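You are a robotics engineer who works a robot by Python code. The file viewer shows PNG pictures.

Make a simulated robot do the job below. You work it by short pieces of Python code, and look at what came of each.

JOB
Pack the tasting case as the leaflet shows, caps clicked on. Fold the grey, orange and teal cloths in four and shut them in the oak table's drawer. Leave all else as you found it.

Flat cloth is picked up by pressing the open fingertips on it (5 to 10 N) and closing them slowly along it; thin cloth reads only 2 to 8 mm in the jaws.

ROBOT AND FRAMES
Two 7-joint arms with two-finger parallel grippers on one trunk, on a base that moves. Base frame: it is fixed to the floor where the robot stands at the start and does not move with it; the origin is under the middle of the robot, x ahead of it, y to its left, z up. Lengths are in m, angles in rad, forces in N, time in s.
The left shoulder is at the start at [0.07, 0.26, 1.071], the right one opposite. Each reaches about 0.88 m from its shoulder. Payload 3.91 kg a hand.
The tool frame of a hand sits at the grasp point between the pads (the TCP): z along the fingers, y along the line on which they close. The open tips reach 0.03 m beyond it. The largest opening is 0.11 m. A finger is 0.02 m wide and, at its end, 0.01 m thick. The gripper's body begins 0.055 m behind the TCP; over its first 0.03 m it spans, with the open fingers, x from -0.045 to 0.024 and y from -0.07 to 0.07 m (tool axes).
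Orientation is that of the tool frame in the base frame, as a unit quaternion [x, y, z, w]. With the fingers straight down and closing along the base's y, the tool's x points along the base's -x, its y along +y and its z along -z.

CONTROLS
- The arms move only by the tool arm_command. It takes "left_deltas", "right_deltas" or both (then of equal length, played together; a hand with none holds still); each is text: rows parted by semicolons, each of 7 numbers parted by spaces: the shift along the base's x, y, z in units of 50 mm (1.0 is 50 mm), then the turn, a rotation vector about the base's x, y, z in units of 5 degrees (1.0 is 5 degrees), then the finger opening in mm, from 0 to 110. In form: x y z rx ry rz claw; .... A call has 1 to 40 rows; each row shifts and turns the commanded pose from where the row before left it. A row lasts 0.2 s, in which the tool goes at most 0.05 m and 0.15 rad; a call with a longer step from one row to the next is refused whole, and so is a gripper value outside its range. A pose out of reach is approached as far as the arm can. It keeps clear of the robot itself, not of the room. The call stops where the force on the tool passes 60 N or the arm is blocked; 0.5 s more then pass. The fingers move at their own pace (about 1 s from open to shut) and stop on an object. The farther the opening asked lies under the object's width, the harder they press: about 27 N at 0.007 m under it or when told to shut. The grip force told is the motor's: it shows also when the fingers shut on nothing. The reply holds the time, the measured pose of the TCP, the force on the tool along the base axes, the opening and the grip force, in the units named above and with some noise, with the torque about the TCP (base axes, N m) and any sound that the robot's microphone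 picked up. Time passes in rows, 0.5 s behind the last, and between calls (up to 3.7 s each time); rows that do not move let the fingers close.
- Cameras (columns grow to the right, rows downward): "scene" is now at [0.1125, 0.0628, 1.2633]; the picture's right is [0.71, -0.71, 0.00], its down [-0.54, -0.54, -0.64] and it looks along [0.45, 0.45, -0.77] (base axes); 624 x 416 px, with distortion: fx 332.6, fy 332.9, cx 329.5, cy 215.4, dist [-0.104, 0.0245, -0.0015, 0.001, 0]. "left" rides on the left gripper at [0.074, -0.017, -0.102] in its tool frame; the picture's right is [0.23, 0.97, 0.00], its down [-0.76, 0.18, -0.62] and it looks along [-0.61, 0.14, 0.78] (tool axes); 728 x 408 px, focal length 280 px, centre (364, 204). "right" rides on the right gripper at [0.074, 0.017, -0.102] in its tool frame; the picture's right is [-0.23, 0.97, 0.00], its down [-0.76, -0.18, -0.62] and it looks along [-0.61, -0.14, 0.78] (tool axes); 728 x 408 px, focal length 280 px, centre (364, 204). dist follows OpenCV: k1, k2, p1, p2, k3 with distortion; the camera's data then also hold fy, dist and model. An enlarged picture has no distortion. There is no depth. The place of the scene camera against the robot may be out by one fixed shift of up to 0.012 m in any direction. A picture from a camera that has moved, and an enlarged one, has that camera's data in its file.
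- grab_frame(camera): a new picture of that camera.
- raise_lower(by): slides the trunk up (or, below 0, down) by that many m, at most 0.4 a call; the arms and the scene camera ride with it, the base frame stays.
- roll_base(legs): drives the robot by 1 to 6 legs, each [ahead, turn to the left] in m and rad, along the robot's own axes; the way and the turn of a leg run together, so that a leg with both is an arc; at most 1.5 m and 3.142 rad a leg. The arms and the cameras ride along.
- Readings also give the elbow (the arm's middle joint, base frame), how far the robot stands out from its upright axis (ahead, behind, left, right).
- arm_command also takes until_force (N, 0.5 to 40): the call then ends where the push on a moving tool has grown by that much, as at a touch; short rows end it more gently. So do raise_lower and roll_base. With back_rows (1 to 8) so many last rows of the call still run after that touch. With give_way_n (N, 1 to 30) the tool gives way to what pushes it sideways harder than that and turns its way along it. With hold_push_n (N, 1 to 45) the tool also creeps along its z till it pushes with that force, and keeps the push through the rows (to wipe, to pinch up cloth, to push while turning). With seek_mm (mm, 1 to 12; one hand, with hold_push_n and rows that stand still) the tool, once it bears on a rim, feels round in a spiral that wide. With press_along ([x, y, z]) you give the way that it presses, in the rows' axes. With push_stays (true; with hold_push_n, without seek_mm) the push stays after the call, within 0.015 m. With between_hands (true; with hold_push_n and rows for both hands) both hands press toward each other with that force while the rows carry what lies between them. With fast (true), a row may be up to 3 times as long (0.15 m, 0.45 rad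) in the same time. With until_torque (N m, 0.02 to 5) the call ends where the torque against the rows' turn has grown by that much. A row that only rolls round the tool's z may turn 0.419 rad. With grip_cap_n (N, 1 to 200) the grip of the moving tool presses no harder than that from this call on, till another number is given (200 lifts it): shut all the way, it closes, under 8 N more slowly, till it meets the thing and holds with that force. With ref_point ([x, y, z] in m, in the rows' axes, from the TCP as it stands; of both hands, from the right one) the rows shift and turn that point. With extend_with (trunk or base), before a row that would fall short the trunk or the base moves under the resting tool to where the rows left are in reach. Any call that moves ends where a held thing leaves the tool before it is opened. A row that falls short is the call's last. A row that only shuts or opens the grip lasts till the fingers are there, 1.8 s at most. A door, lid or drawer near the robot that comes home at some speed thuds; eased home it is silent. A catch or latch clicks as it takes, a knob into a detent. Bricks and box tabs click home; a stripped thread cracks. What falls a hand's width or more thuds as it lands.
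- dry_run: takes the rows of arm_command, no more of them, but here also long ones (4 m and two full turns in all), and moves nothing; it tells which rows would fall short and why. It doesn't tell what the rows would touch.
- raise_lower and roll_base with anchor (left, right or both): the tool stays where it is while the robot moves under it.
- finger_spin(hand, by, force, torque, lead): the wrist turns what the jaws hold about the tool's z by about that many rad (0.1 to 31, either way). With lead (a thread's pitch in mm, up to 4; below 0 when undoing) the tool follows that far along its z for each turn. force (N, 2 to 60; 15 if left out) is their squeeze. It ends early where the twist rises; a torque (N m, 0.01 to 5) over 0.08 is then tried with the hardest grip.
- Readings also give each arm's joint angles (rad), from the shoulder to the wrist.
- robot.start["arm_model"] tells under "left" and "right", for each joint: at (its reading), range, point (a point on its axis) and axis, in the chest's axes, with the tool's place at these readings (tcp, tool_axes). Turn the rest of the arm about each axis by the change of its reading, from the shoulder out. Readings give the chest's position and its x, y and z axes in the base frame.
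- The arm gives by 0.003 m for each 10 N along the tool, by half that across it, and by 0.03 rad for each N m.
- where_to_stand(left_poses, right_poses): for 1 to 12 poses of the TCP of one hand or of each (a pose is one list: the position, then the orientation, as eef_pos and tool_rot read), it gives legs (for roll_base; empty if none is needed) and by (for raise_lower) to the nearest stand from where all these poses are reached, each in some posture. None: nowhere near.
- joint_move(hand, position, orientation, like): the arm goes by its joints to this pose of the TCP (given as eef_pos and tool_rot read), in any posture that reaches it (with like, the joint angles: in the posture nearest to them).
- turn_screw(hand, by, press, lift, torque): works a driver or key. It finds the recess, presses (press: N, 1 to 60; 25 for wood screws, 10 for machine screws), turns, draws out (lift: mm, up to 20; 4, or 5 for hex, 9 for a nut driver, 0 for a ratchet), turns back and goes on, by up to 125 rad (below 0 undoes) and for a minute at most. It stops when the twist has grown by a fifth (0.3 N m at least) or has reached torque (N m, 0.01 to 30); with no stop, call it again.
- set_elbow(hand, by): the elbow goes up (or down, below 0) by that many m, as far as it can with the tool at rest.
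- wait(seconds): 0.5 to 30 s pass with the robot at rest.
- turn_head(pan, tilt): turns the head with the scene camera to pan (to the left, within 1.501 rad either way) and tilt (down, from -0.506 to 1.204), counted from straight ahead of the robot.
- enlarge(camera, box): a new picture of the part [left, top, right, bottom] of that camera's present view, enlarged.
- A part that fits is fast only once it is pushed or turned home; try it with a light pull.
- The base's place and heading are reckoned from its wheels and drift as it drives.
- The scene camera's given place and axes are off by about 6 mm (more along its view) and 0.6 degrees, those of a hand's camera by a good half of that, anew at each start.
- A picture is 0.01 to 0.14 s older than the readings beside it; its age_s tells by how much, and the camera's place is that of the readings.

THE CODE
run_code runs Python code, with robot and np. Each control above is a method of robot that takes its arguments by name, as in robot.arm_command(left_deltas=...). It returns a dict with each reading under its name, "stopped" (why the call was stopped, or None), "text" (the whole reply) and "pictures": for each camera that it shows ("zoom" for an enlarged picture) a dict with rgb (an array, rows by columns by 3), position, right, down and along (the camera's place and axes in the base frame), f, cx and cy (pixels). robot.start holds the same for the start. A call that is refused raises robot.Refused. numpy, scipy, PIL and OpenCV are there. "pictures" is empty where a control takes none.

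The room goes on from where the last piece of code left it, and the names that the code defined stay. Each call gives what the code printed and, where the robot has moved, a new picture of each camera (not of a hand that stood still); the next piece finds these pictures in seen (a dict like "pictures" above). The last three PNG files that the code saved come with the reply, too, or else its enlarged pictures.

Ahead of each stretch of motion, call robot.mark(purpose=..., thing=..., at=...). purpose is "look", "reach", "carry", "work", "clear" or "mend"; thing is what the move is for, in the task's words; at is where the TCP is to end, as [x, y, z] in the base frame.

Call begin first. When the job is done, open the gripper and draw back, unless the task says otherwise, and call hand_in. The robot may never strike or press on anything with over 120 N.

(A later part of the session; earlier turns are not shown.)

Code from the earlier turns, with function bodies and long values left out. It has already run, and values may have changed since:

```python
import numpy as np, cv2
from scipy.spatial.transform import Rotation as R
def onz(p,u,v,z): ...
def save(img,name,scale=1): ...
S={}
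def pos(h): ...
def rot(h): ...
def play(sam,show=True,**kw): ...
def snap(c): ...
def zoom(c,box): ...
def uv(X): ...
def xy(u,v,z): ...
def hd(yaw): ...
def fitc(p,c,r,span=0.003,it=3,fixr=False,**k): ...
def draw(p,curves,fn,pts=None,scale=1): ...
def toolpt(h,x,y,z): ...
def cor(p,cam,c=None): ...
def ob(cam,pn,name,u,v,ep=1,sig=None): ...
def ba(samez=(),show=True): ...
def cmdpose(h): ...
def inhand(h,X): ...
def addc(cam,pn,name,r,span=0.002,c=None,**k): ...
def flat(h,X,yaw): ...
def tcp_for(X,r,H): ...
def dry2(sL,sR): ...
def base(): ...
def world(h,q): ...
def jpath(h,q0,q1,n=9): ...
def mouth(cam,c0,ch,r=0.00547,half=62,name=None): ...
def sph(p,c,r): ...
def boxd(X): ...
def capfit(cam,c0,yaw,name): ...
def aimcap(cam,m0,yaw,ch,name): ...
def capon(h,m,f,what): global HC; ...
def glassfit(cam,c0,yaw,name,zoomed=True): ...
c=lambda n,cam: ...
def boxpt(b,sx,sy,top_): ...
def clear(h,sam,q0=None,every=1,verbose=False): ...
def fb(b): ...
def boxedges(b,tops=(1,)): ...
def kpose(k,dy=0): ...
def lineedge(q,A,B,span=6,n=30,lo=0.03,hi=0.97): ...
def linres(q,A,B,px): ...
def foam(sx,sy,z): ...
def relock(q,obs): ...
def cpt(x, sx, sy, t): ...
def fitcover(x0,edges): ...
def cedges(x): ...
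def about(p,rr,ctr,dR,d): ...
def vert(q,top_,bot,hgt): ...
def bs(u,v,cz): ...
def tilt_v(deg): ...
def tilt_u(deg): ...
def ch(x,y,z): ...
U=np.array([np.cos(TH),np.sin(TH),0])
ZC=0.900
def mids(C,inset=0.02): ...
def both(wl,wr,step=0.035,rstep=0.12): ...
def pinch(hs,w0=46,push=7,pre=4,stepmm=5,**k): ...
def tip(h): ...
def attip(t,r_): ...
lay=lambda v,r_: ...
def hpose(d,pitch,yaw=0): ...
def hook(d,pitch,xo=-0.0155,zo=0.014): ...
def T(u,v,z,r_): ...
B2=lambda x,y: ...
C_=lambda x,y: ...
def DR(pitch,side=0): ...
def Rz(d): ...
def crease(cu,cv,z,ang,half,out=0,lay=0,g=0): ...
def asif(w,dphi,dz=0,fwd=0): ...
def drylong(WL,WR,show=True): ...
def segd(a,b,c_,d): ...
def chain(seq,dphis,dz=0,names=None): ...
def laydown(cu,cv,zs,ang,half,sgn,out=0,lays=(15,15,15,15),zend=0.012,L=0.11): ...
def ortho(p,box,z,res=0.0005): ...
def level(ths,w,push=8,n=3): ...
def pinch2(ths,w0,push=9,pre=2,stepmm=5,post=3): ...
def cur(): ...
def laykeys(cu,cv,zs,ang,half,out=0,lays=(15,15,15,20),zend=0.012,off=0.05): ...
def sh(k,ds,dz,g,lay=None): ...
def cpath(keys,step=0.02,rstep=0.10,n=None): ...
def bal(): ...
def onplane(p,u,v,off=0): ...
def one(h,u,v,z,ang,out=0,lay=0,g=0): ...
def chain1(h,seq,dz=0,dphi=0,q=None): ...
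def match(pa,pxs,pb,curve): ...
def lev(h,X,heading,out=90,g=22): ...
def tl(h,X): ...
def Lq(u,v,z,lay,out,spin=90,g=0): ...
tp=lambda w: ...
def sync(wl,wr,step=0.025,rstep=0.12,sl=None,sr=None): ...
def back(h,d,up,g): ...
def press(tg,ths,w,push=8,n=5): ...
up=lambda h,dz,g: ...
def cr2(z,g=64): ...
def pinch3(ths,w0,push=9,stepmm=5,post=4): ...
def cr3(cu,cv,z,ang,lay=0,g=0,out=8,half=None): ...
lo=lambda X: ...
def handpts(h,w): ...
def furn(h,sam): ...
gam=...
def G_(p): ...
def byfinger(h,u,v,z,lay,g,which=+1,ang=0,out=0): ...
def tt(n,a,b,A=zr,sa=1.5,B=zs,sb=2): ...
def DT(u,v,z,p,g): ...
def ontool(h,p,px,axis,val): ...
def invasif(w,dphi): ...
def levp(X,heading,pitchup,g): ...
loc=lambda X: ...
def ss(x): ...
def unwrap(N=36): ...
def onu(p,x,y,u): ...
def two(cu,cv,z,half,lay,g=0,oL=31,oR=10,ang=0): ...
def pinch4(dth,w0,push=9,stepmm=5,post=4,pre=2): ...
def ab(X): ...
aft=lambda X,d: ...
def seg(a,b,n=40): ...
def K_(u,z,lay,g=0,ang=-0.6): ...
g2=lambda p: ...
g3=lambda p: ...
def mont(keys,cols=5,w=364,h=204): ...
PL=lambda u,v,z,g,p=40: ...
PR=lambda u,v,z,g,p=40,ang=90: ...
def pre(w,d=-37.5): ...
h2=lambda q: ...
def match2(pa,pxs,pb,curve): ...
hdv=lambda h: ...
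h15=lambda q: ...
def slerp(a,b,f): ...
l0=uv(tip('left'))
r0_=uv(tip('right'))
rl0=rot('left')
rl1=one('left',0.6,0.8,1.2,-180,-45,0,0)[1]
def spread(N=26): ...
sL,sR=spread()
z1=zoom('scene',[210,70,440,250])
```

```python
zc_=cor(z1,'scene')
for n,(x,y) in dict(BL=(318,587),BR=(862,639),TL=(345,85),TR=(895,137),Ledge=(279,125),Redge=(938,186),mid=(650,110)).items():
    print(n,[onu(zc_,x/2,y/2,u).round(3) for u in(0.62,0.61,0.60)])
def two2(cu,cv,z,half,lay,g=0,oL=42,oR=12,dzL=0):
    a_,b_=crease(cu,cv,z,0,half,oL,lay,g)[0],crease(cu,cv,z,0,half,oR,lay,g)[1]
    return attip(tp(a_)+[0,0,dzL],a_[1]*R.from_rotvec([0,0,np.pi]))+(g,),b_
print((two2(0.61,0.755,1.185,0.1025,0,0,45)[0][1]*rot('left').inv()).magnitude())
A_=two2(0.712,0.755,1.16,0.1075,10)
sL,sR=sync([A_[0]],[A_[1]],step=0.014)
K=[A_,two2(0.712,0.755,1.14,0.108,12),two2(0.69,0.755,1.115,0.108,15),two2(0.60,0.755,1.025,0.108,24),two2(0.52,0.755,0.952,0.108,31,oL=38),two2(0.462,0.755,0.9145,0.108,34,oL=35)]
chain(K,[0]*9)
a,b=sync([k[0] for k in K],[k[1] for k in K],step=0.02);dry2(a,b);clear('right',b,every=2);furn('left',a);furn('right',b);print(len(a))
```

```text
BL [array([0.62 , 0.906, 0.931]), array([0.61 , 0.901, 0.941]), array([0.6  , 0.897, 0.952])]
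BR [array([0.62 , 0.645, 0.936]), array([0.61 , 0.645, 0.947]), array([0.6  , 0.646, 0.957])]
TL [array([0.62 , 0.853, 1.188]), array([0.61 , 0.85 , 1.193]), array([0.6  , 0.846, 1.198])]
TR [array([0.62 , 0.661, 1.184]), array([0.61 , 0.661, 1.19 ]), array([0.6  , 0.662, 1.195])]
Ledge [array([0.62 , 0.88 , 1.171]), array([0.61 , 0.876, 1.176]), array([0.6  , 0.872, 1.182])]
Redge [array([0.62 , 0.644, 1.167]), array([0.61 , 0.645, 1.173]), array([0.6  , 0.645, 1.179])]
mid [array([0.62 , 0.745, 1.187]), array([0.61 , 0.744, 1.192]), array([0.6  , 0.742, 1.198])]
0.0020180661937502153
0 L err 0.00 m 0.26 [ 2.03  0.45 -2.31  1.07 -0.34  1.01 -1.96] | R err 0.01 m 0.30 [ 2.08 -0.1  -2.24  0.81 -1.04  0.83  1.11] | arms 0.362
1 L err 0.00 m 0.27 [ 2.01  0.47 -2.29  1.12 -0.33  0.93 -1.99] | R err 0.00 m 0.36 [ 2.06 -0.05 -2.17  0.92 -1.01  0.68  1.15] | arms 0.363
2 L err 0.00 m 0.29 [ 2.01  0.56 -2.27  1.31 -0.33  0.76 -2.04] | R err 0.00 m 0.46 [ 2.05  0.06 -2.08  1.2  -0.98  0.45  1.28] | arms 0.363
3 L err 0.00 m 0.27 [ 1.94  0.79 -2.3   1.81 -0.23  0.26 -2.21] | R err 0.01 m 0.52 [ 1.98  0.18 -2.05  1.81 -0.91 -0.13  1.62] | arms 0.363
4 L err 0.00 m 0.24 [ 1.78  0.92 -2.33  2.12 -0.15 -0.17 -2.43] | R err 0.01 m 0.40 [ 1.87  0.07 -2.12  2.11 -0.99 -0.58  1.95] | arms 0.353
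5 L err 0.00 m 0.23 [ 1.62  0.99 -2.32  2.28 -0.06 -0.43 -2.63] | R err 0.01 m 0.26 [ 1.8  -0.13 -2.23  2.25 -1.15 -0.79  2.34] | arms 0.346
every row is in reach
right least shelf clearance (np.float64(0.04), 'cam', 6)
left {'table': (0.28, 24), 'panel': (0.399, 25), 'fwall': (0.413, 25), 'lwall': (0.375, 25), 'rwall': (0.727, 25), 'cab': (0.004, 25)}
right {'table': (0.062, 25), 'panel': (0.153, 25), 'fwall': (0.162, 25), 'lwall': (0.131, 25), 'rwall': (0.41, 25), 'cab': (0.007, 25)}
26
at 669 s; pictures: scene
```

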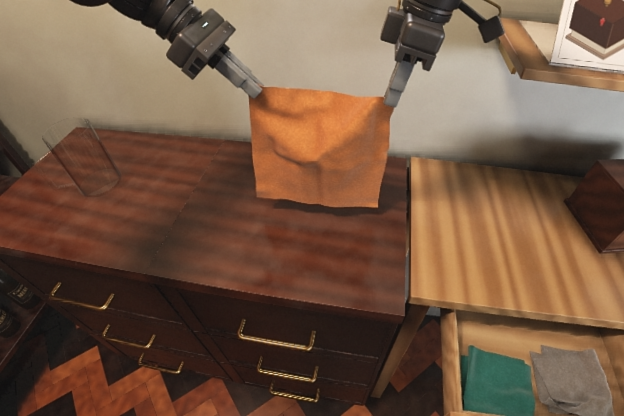

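```python
A_=two2(0.712,0.758,1.165,0.111,10,oL=45)
sL,sR=sync([A_[0]],[A_[1]],step=0.014)
if dry2(sL,sR):
    robot.mark(purpose='carry',thing='orange cloth',at=list(sR[-1][0]))
    play({'left':sL,'right':sR})
    z1=zoom('scene',[220,60,430,230]);save(G_(z1),'z1.png',2)
```

```text
every row is in reach
t=671.8 stopped=None
 left: p=[0.5442, 0.9995, 1.1859] z=[ 0.244 -0.676 -0.695] y=[-0.97  -0.167 -0.177] F=[0.3, -0.5, -0.1] T=[0.08, 0.05, -0.02] w=0.0019 g=27.2 elb=[0.196, 1.139, 1.381]
 right: p=[0.5865, 0.7544, 1.1935] z=[ 0.123  0.233 -0.965] y=[-0.972 -0.169 -0.165] F=[-0.4, 0.0, -0.6] T=[0.01, -0.04, -0.05] w=0.0019 g=26.8 elb=[0.336, 0.552, 1.411]
  | left joints allow a turn about the tool's z of: [1.396, -5.934]
  | right joints allow a turn about the tool's z of: [2.269, -4.538]
at 673 s; pictures: scene, right, left, z1.png
```

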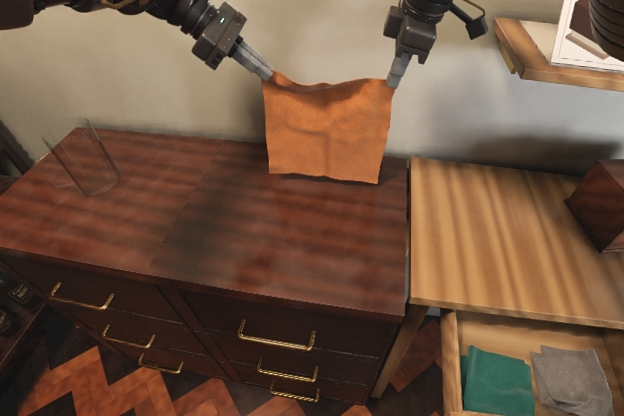

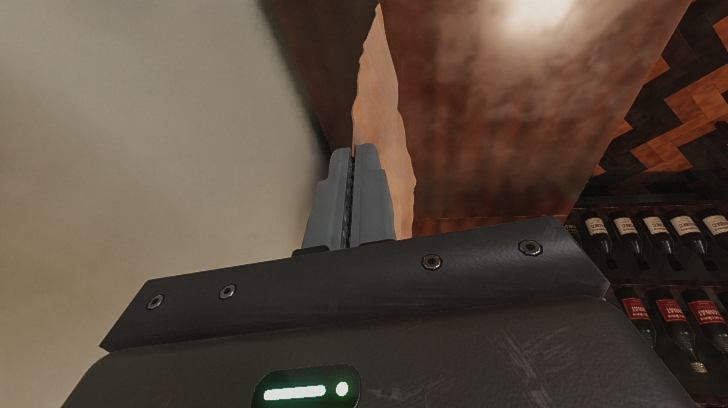

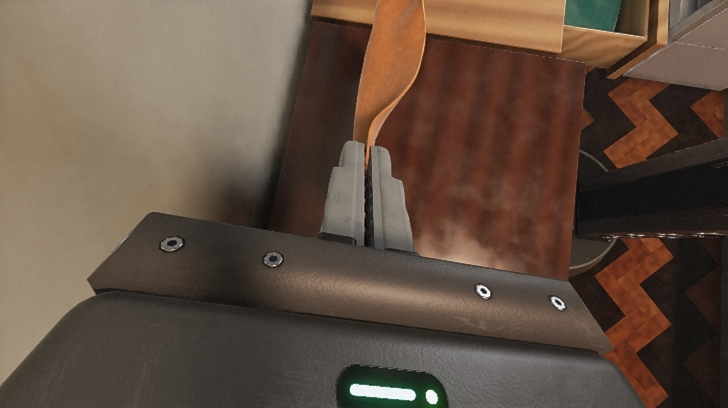

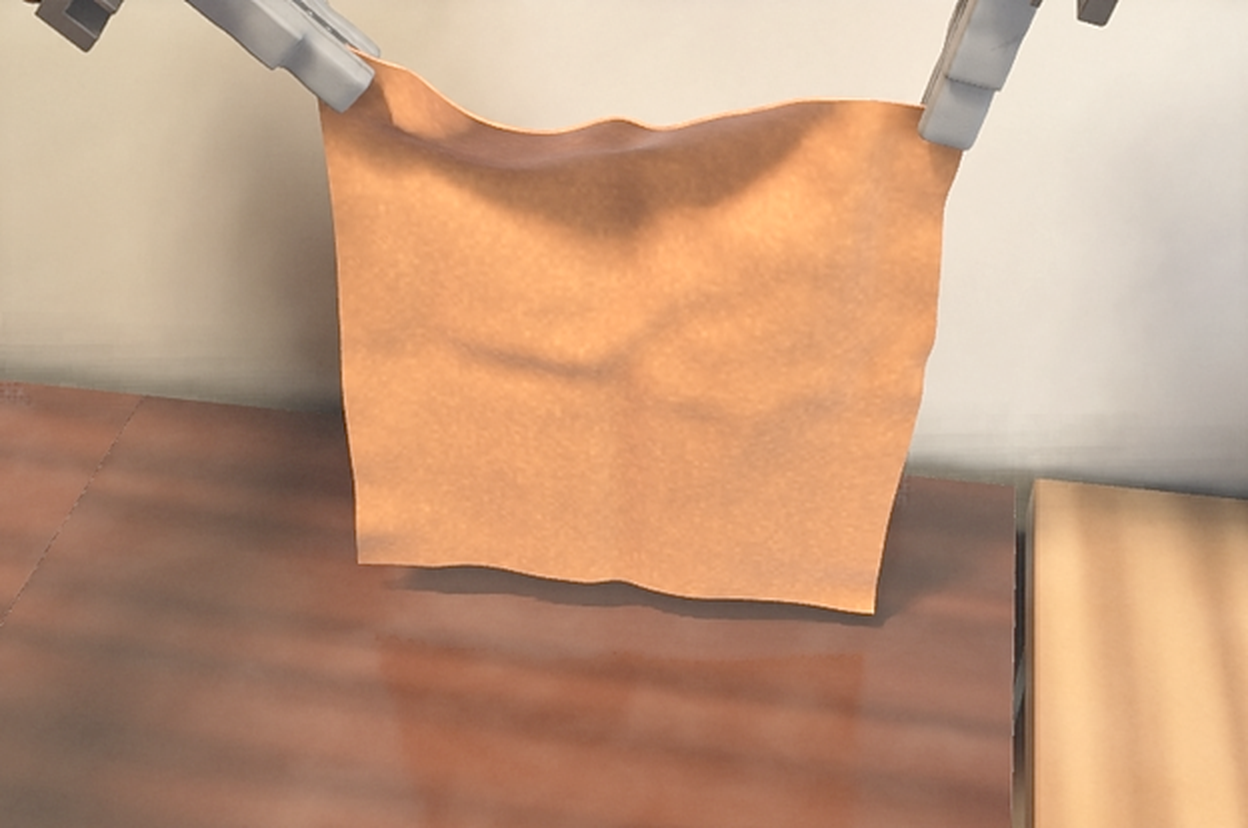

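```python
K=[two2(0.71,0.758,1.142,0.113,12,oL=48),two2(0.688,0.758,1.115,0.1135,15,oL=50),two2(0.598,0.758,1.027,0.1135,24,oL=50),two2(0.512,0.758,0.955,0.1135,31,oL=47),two2(0.463,0.758,0.9155,0.1135,34,oL=44)]
a,b=sync([k[0] for k in K],[k[1] for k in K],step=0.016);print(len(a));furn('left',a)
X=handpts('left',a[-1]);print(np.sort(X[:,2])[:8].round(3),X[:90,2].min())
if dry2(a,b) and X[:90,2].min()>0.908:
    robot.mark(purpose='carry',thing='orange cloth',at=list(b[-1][0]))
    r=play({'left':a,'right':b})
    z1=zoom('scene',[220,150,440,320]);save(G_(z1),'z1.png',1.5)
    save(ortho(G_(cor(z1,'scene')),(0.40,0.76,0.58,0.94),ZC+0.002),'o.png')
```

```text
26
left {'table': (0.29, 25), 'panel': (0.408, 25), 'fwall': (0.422, 25), 'lwall': (0.385, 25), 'rwall': (0.736, 25), 'cab': (0.004, 25)}
[0.901 0.904 0.907 0.912 0.915 0.915 0.916 0.918] 0.9010841463249981
every row is in reach
at 673 s; pictures: scene
```

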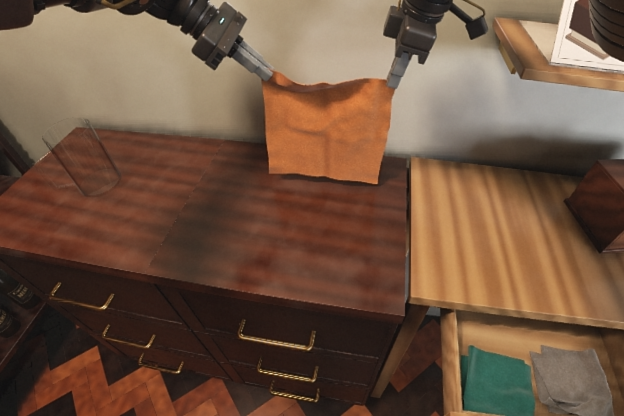

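```python
K=[two2(0.71,0.758,1.142,0.113,12,oL=48),two2(0.688,0.758,1.115,0.1135,15,oL=50),two2(0.598,0.758,1.027,0.1135,23,oL=48),two2(0.512,0.758,0.955,0.114,29,oL=43),two2(0.463,0.758,0.9155,0.1145,31,oL=37)]
a,b=sync([k[0] for k in K],[k[1] for k in K],step=0.016);print(len(a));furn('left',a)
X=handpts('left',a[-1]);print(X[:90,2].min())
if dry2(a,b) and X[:90,2].min()>0.91:
    robot.mark(purpose='carry',thing='orange cloth',at=list(b[-1][0]))
    r=play({'left':a,'right':b})
    z1=zoom('scene',[220,150,440,320]);save(G_(z1),'z1.png',1.5)
    save(ortho(G_(cor(z1,'scene')),(0.40,0.76,0.58,0.94),ZC+0.002),'o.png')
```

```text
26
left {'table': (0.29, 25), 'panel': (0.408, 25), 'fwall': (0.422, 25), 'lwall': (0.385, 25), 'rwall': (0.737, 25), 'cab': (0.005, 25)}
0.9143812164463105
every row is in reach
t=679.0 stopped=None
 left: p=[0.2907, 0.9548, 0.9359] z=[ 0.508 -0.527 -0.682] y=[-0.844 -0.145 -0.517] F=[0.1, -1.7, -0.2] T=[0.04, 0.0, 0.01] w=0.0019 g=27.2 elb=[0.047, 1.276, 1.224]
 right: p=[0.3315, 0.7046, 0.9409] z=[ 0.462  0.285 -0.84 ] y=[-0.845 -0.147 -0.514] F=[-0.2, 1.1, -0.2] T=[0.01, -0.02, -0.01] w=0.0019 g=27.3 elb=[0.377, 0.532, 1.31]
  | left joints allow a turn about the tool's z of: [0.349, -5.585]
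  | right joints allow a turn about the tool's z of: [0.698, -5.236]
at 679 s; pictures: scene, right, left, z1.png, o.png
```

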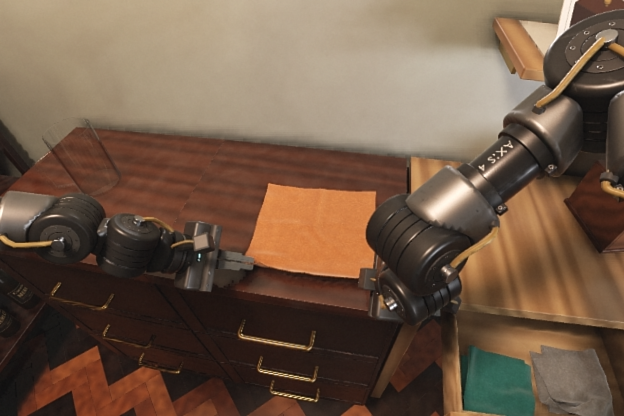

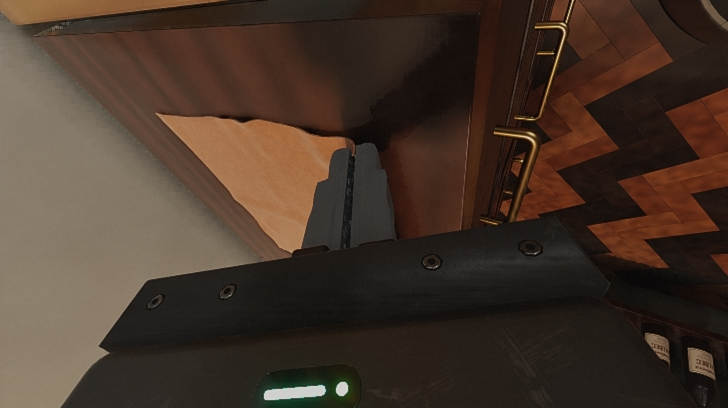

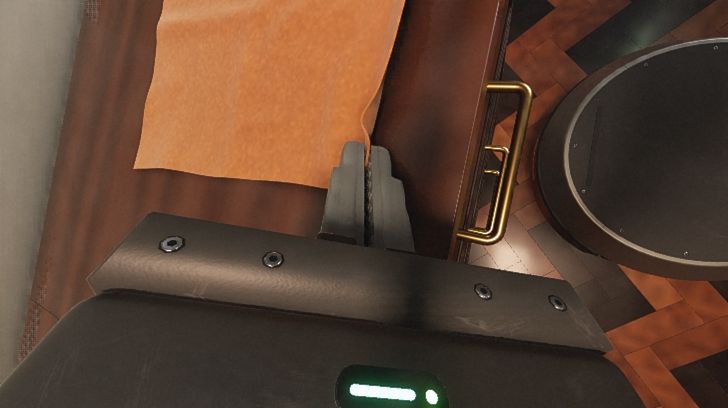

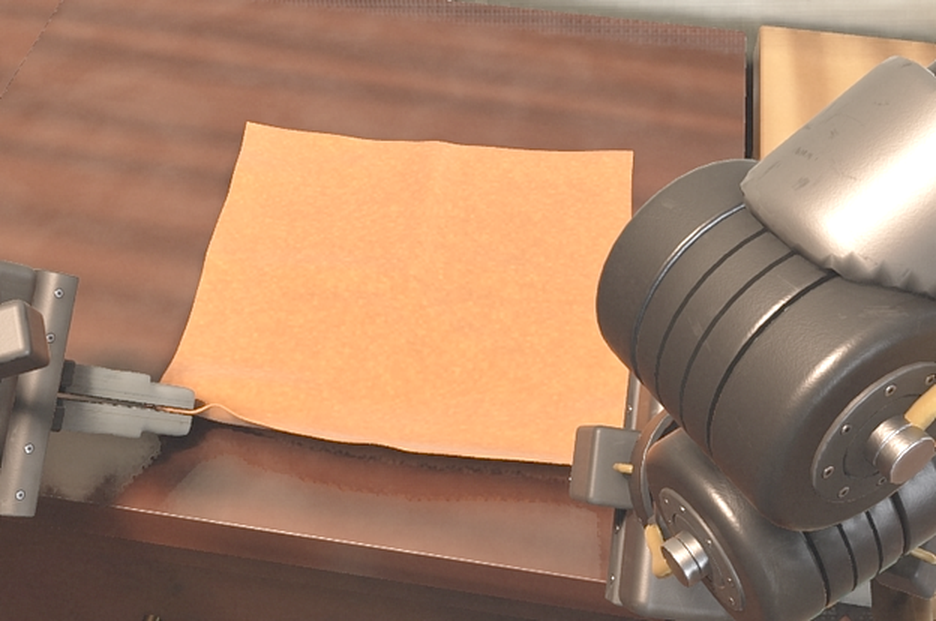

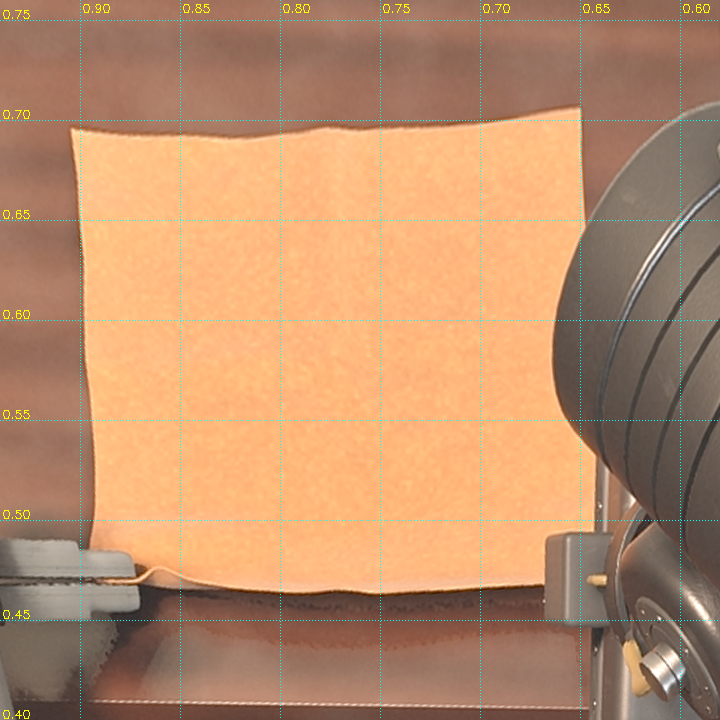

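```python
L0=(pos('left'),rot('left'),13);R0=(pos('right'),rot('right'),13)
L1=(pos('left')-0.036*rot('left').apply([0,0,1])-0.004*U,rot('left'),13);R1=(pos('right')-0.036*rot('right').apply([0,0,1])-0.004*U,rot('right'),13)
L2=(L1[0]+[0,0,0.025],L1[1],20);R2=(R1[0]+[0,0,0.025],R1[1],20)
H=crease(0.577,0.77,ZC+0.05,2.5,0.105,0,0,42)
tw=lambda w,d:attip(tp(w),w[1]*R.from_rotvec([0,0,np.radians(d)]))+(w[2],)
L3=tw(one('left',0.49,0.888,0.965,0,22,20,28),120);L4=tw(one('left',0.54,0.88,0.96,1,9,8,36),60)
R3=one('right',0.49,0.648,0.965,1,8,20,28);R4=one('right',0.54,0.658,0.96,2,3,8,36)
a,b=sync([L1,L2,L3,L4,H[0]],[R1,R2,R3,R4,H[1]],step=0.016,rstep=0.13,sl=L0,sr=R0)
a=[L0,L0]+a;b=[R0,R0]+b;print(len(a));furn('left',a[4:])
print(min(np.linalg.norm(handpts('left',x)[:,None]-handpts('right',y)[None],axis=2).min() for x,y in zip(a,b)))
if dry2(a,b):
    robot.mark(purpose='clear',thing='orange cloth',at=list(R2[0]))
    play({'left':a,'right':b})
    z1=zoom('scene',[220,150,440,320]);pl=snap('left');pr=snap('right')
    bb=(0.41,0.73,0.61,0.93)
    save(np.hstack([ortho(G_(cor(p,n)),bb,ZC+0.002,0.0006) for p,n in((z1,'scene'),(pl,'left'),(pr,'right'))]),'oo.png')
```

```text
35
left {'table': (0.277, 24), 'panel': (0.419, 15), 'fwall': (0.437, 15), 'lwall': (0.38, 23), 'rwall': (0.706, 23), 'cab': (0.027, 0)}
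0.10446039826579233
every row is in reach
t=686.6 stopped=None
 left: p=[0.4133, 0.9601, 0.9796] z=[-0.003 -0.003 -1.   ] y=[ 0.977  0.214 -0.003] F=[0.1, -0.6, -0.1] T=[0.07, 0.01, 0.0] w=0.0418 g=0.0 elb=[0.239, 1.105, 1.317]
 right: p=[0.4577, 0.7553, 0.9797] z=[ 0.001  0.004 -1.   ] y=[-0.977 -0.211 -0.002] F=[-0.5, 0.0, -0.4] T=[0.0, -0.08, -0.02] w=0.0416 g=0.0 elb=[0.37, 0.542, 1.329]
  | left joints allow a turn about the tool's z of: [4.363, -1.745]
  | right joints allow a turn about the tool's z of: [1.745, -4.712]
at 687 s; pictures: scene, right, left, oo.png
```

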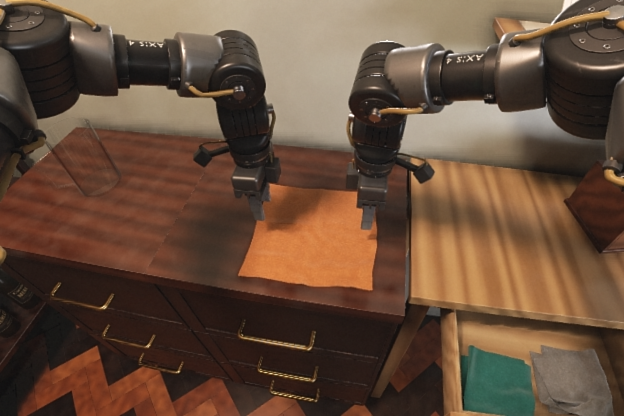

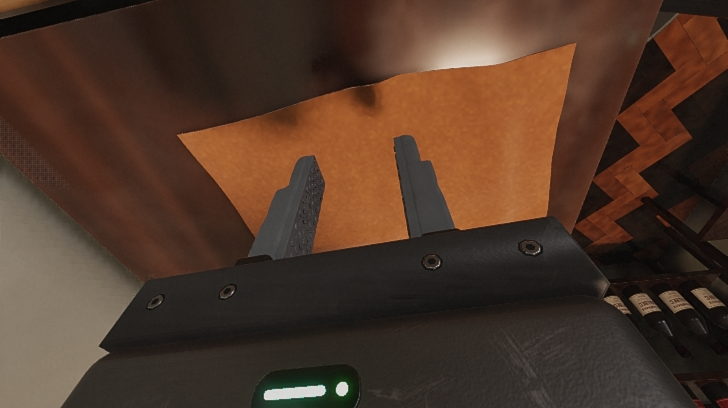

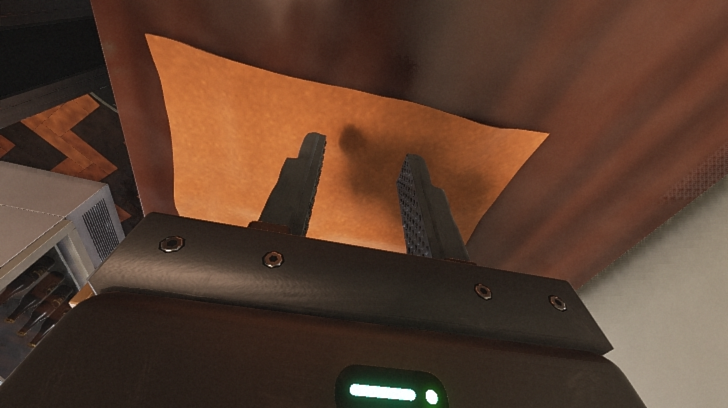

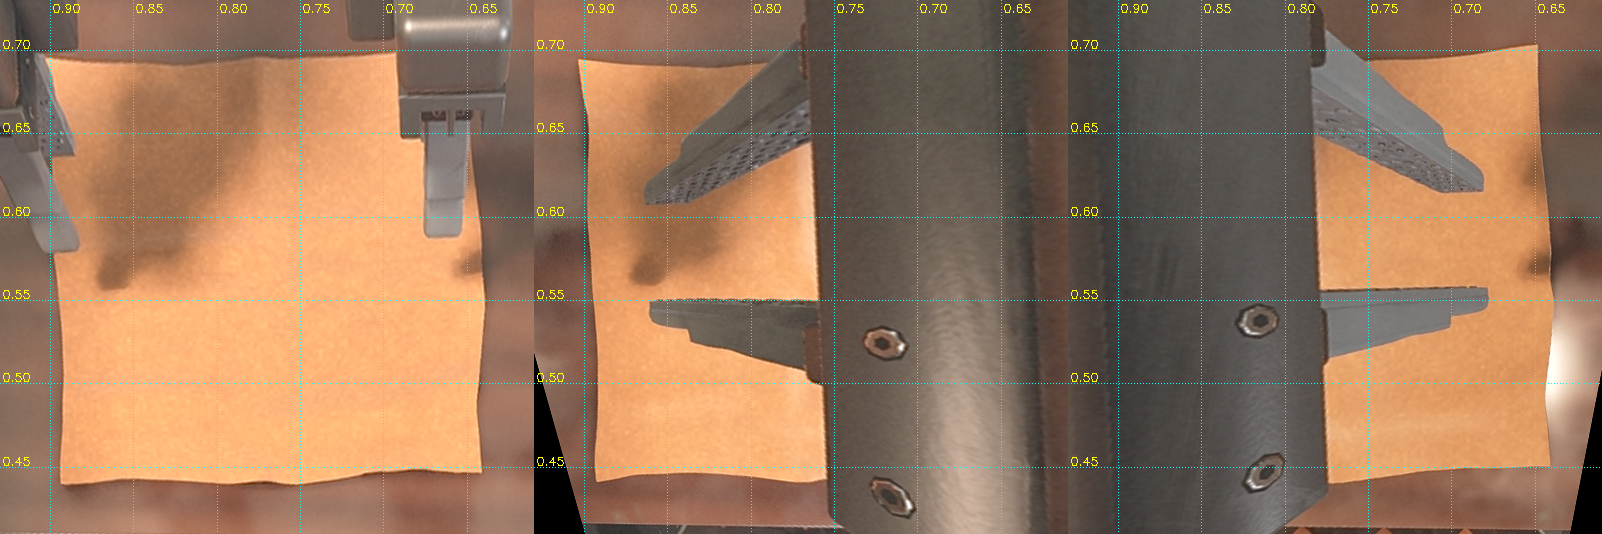

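```python
cl,cr_=cor(pl,'left'),cor(pr,'right');Q_={}
for n,p,q in(('Ln',cl,(145,33)),('Lf',cl,(549,133)),('Lm',cl,(350,88)),('Rf',cr_,(177,135)),('Rn',cr_,(576,42.5)),('Rm',cr_,(360,85))): Q_[n]=uv(onz(p,*q,ZC+0.002));print(n,Q_[n].round(4))
uL=(Q_['Ln'][0]+Q_['Lf'][0])/2+0.002;uR=(Q_['Rn'][0]+Q_['Rf'][0])/2+0.002
an=np.degrees(np.arctan2(uR-uL,0.254));print(uL,uR,an)
tg={'left':one('left',uL+0.0008,Q_['Lm'][1]-0.022,ZC+0.002,an,0,0,42),'right':one('right',uR-0.0008,Q_['Rm'][1]+0.023,ZC+0.002,an,0,0,42)}
Ta={h:np.array(S[h+'_ft_torque']) for h in tg}
a,b=sync([tg['left']],[tg['right']],step=0.014)
robot.mark(purpose='reach',thing='orange cloth',at=list(tg['right'][0]))
play({'left':a,'right':b})
T0={h:(Ta[h]+np.array(S[h+'_ft_torque']))/2 for h in tg}
press(tg,{'left':0.005,'right':0.003},42,push=8,n=5)
```

```text
Ln [0.4415 0.8929 0.902 ]
Lf [0.6944 0.9039 0.902 ]
Lm [0.5579 0.8955 0.902 ]
Rf [0.7033 0.6489 0.902 ]
Rn [0.4504 0.641  0.902 ]
Rm [0.5732 0.6404 0.902 ]
0.5699584383962727 0.5788761734642888 2.010782662061032
t=688.2 stopped=None
 left: p=[0.4124, 0.9589, 0.9321] z=[-0.003 -0.003 -1.   ] y=[ 0.979  0.204 -0.003] F=[0.1, -0.3, 0.0] T=[0.04, 0.0, -0.01] w=0.0418 g=0.0 elb=[0.246, 1.102, 1.287]
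 right: p=[0.4556, 0.7524, 0.9322] z=[ 0.001  0.004 -1.   ] y=[-0.98  -0.201 -0.002] F=[-0.3, -0.1, -0.3] T=[0.0, -0.07, -0.01] w=0.0416 g=0.0 elb=[0.375, 0.545, 1.295]
  | left joints allow a turn about the tool's z of: [4.363, -1.92]
  | right joints allow a turn about the tool's z of: [1.745, -4.712]
left F [0.8 0.  8.3] T about crease 0.076 centre of pressure (far +) -0.012 tip [0.5709 0.8735 0.9014] y.z 0.0028
right F [-0.1 -0.1  7.6] T about crease -0.046 centre of pressure (far +) 0.0065 tip [0.5784 0.6624 0.9015] y.z 0.0006
at 689 s; pictures: scene, right, left
```

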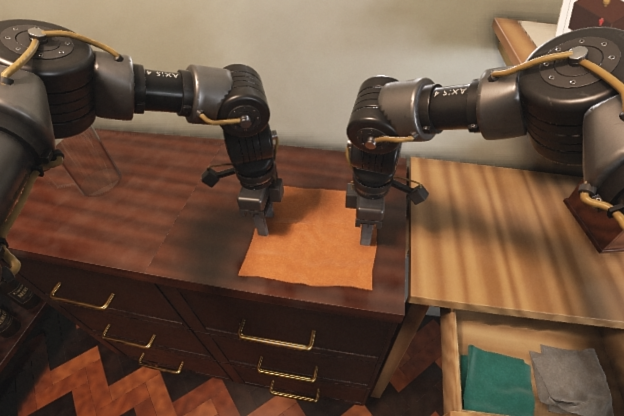

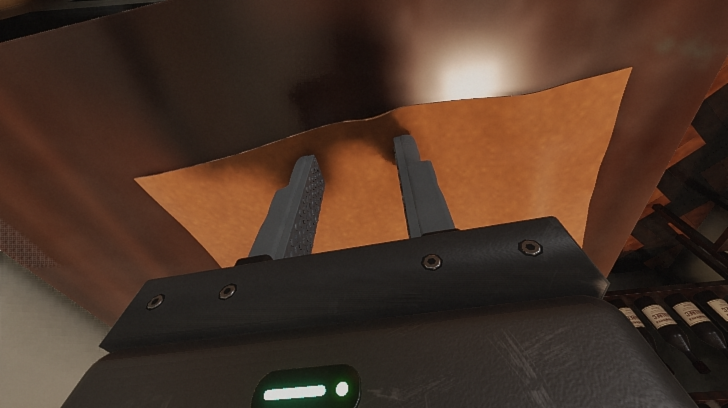

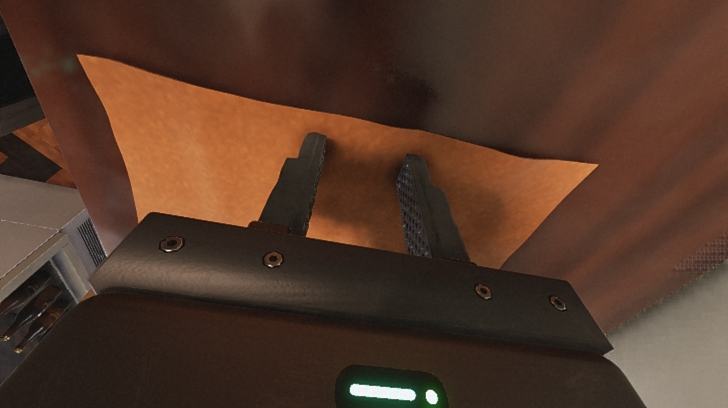

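```python
robot.mark(purpose='work',thing='orange cloth',at=list(pos('right')))
r=pinch4({'left':0.004,'right':-0.001},42,push=8.5,post=0,pre=2,stepmm=4.6)
pl0=snap('left');pr0=snap('right')
sam={h:[(pos(h)+[0,0,0.0006],rot(h),g) for g in(14,0,0)] for h in('left','right')}
r=play(sam,hold_push_n=2.5,grip_cap_n=7.5)
pl=snap('left');pr=snap('right');z1=zoom('scene',[220,150,440,320])
save(np.vstack([np.hstack([ortho(G_(cor(p,n)),bb,ZC+0.002,0.0006) for p,n in((z1,'scene'),(pl,'left'),(pr,'right'))]),np.hstack([ortho(G_(cor(p,n)),bb,ZC+0.002,0.0006) for p,n in((z1,'scene'),(pl0,'left'),(pr0,'right'))])]),'oo.png')
```

```text
t=692.8 stopped=None
 left: p=[0.4121, 0.958, 0.9314] z=[-0.001  0.006 -1.   ] y=[0.98  0.198 0.001] F=[1.2, -0.3, 7.3] T=[0.14, 0.05, -0.02] w=0.0138 g=1.4 elb=[0.247, 1.099, 1.286]
 right: p=[0.4557, 0.7519, 0.9315] z=[ 0.003 -0.003 -1.   ] y=[-0.979 -0.204 -0.003] F=[0.1, 0.4, 8.8] T=[-0.05, -0.08, -0.01] w=0.0135 g=1.2 elb=[0.374, 0.548, 1.293]
  | left joints allow a turn about the tool's z of: [4.363, -1.92]
  | right joints allow a turn about the tool's z of: [1.745, -4.712]
t=694.3 stopped=None
 left: p=[0.4125, 0.9582, 0.9315] z=[-0.003  0.005 -1.   ] y=[ 0.981  0.196 -0.002] F=[0.3, -0.8, 3.6] T=[0.1, -0.01, -0.01] w=0.0027 g=7.8 elb=[0.247, 1.1, 1.287]
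 right: p=[0.4562, 0.7522, 0.9317] z=[-0.002 -0.009 -1.   ] y=[-0.979 -0.204  0.004] F=[-0.4, 0.0, 1.7] T=[0.03, -0.07, -0.02] w=0.0024 g=14.2 elb=[0.373, 0.549, 1.293]
  | left joints allow a turn about the tool's z of: [4.363, -1.92]
  | right joints allow a turn about the tool's z of: [1.745, -4.712]
at 694 s; pictures: scene, right, left, oo.png
```

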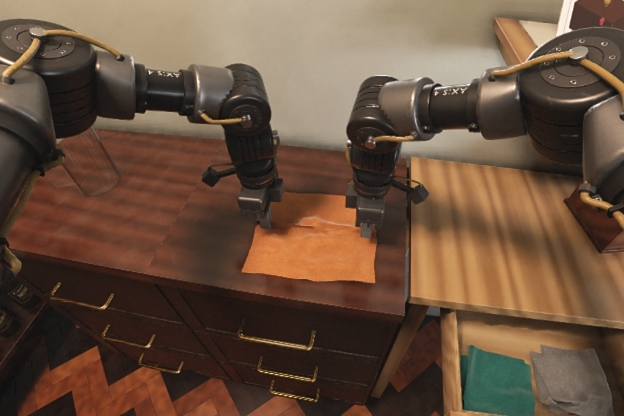

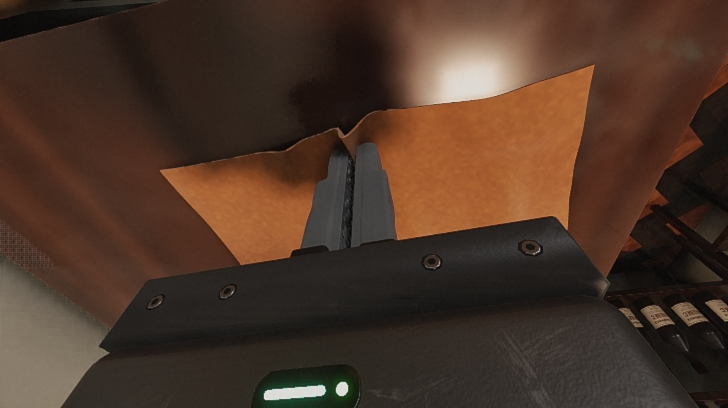

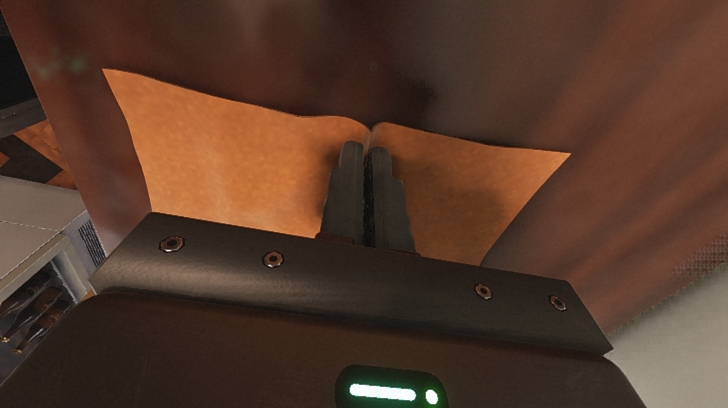

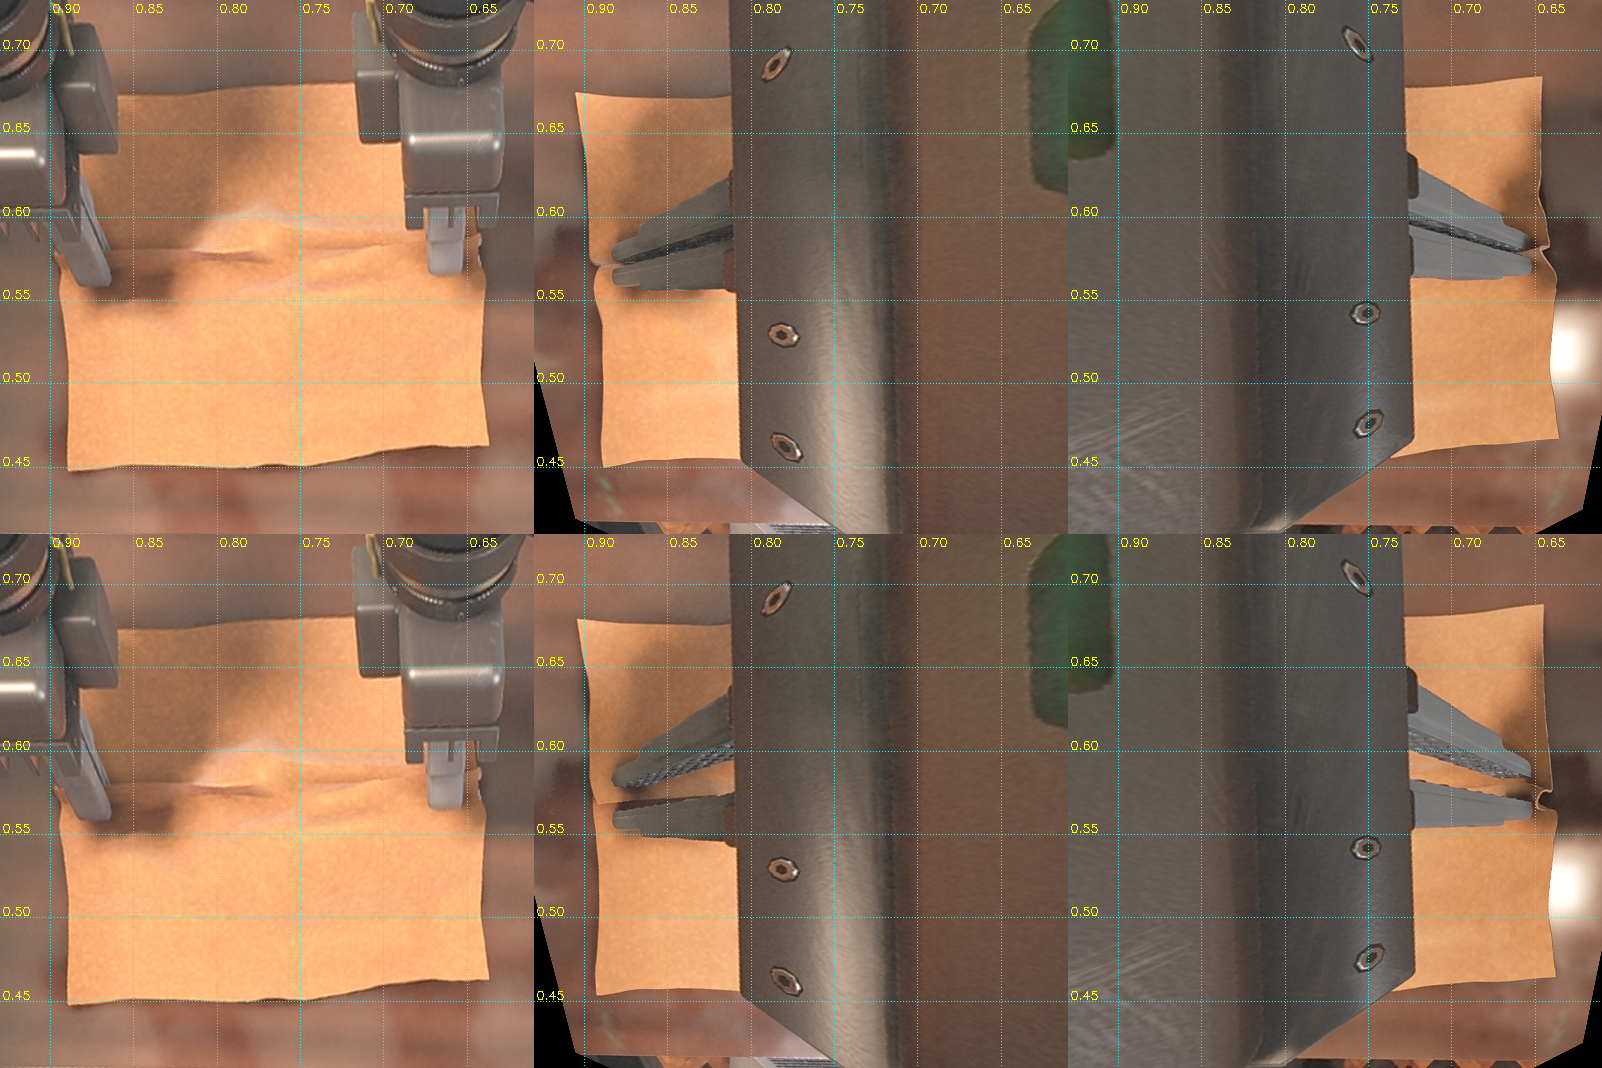

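```python
c0=cur();print(np.round(c0,4));hf=c0[4]
LK=laykeys(0.578,0.741,ZC,-50,hf)
keys=[c0+[0,0,0],[c0[0],c0[1],ZC+0.05,c0[3],hf,0,0,0],[c0[0]+0.005,c0[1]-0.005,ZC+0.13,-4,hf,0,0,0],LK[0][:2]+[ZC+0.14]+LK[0][3:]]
a,b=cpath(keys,step=0.016,rstep=0.07);print(len(a))
if dry2(a,b):
    robot.mark(purpose='work',thing='orange cloth',at=list(b[-1][0]))
    r=play({'left':a,'right':b})
    z1=zoom('scene',[260,120,480,290]);save(G_(z1),'z1.png',1.5)
    zl=zoom('left',[270,20,470,190]);zr=zoom('right',[260,20,460,190]);save(np.hstack([gam(zl),gam(zr)]),'h.png')
```

```text
[0.5748 0.7678 0.9016 2.0645 0.1055]
23
every row is in reach
t=699.5 stopped=None
 left: p=[0.573, 0.8576, 1.068] z=[ 0.199 -0.17  -0.965] y=[ 0.738 -0.622  0.262] F=[-0.2, -0.5, -0.6] T=[0.04, -0.04, 0.0] w=0.0027 g=8.4 elb=[0.277, 0.966, 1.353]
 right: p=[0.4367, 0.6962, 1.0672] z=[ 0.197 -0.164 -0.967] y=[-0.739  0.623 -0.256] F=[-0.2, 0.1, -0.6] T=[-0.03, -0.06, 0.0] w=0.0024 g=14.1 elb=[0.345, 0.522, 1.417]
  | left joints allow a turn about the tool's z of: [3.491, -3.316]
  | right joints allow a turn about the tool's z of: [0.524, -5.585]
at 700 s; pictures: scene, right, left, z1.png, h.png
```

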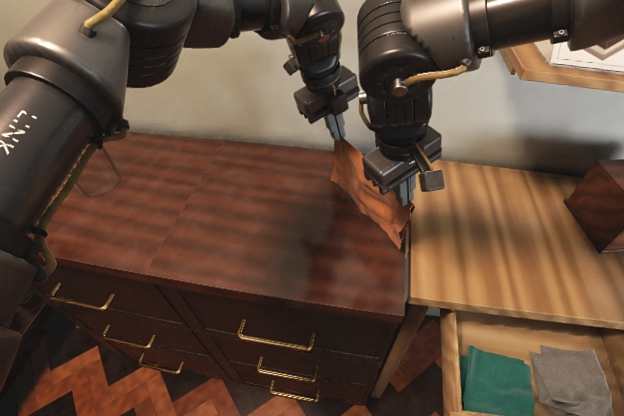

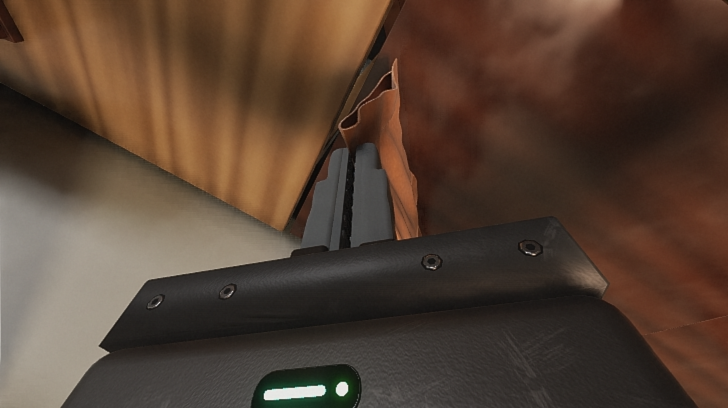

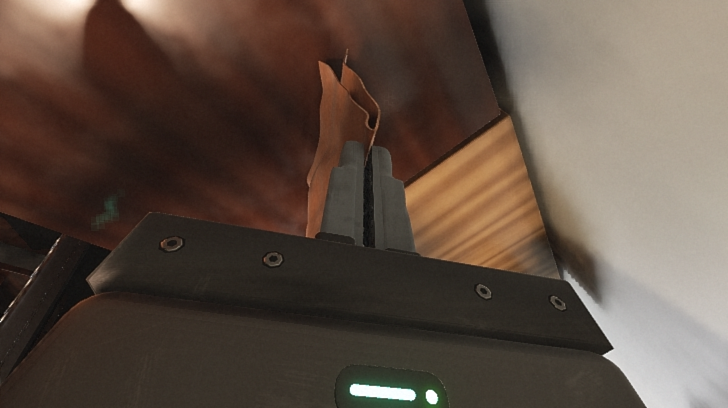

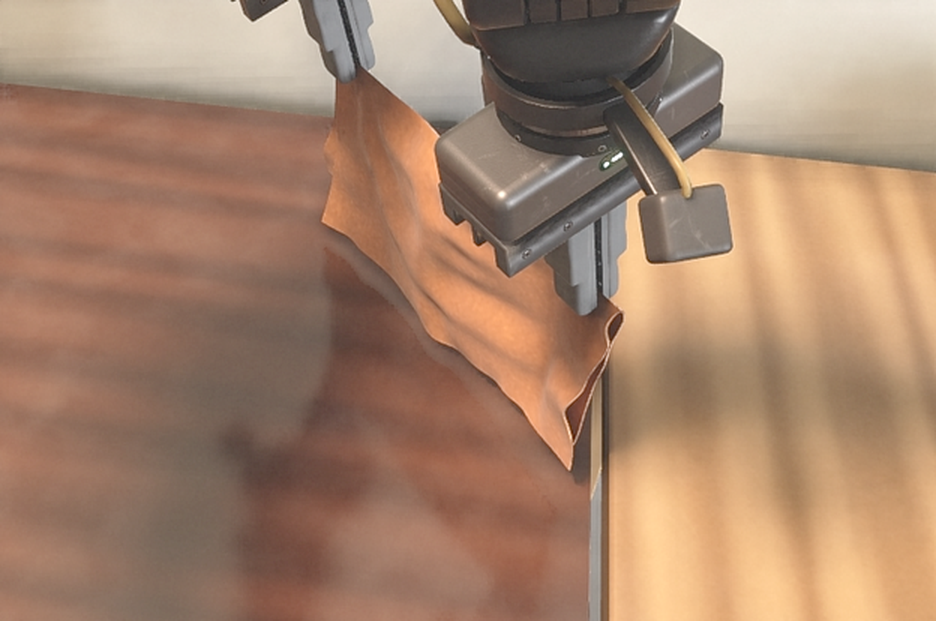

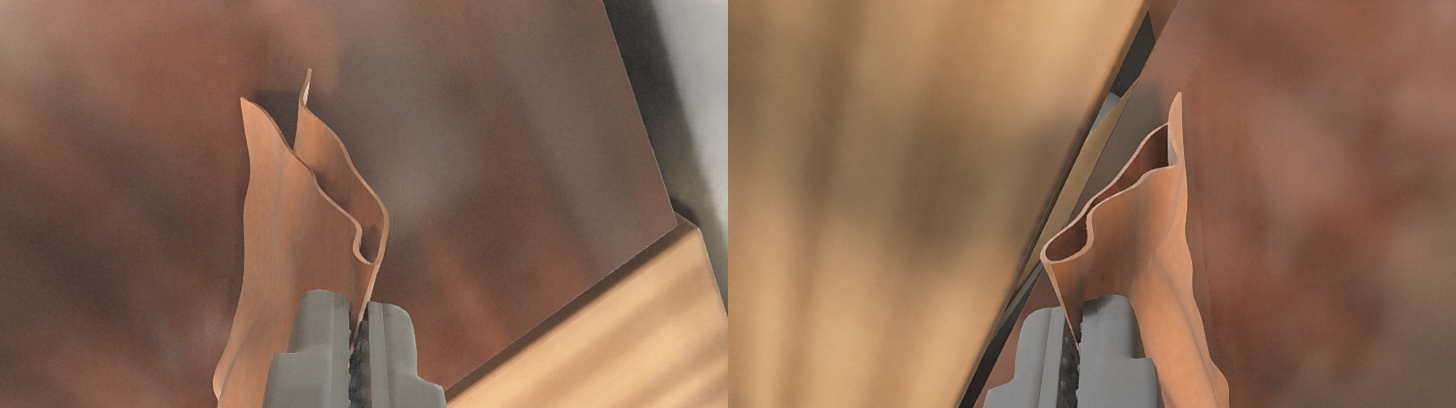

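```python
LK2=[list(k) for k in LK];LK2[0][2]=ZC+0.14;LK2[1][2]=ZC+0.104;LK2[2][2]=ZC+0.057
for k in LK2[1:]: k[4]=hf+0.0007
a2,b2=cpath(LK2,step=0.014);print(len(a2))
if dry2(a2,b2):
    robot.mark(purpose='work',thing='orange cloth',at=list(b2[-1][0]))
    r=play({'left':a2,'right':b2})
    zl=zoom('left',[330,80,560,260]);zr=zoom('right',[170,80,400,260]);save(np.hstack([gam(zl),gam(zr)]),'h.png')
```

```text
16
every row is in reach
t=703.6 stopped=None
 left: p=[0.4644, 0.949, 0.9396] z=[ 0.251 -0.22  -0.942] y=[ 0.718 -0.611  0.334] F=[0.2, -0.5, -0.2] T=[0.06, 0.02, 0.0] w=0.0027 g=8.4 elb=[0.226, 1.132, 1.296]
 right: p=[0.3276, 0.7864, 0.9404] z=[ 0.262 -0.217 -0.94 ] y=[-0.718  0.607 -0.34 ] F=[-0.2, 0.0, 0.0] T=[-0.01, -0.05, 0.0] w=0.0024 g=13.8 elb=[0.308, 0.652, 1.319]
  | left joints allow a turn about the tool's z of: [3.316, -2.967]
  | right joints allow a turn about the tool's z of: [0.175, -5.76]
at 704 s; pictures: scene, right, left, h.png
```

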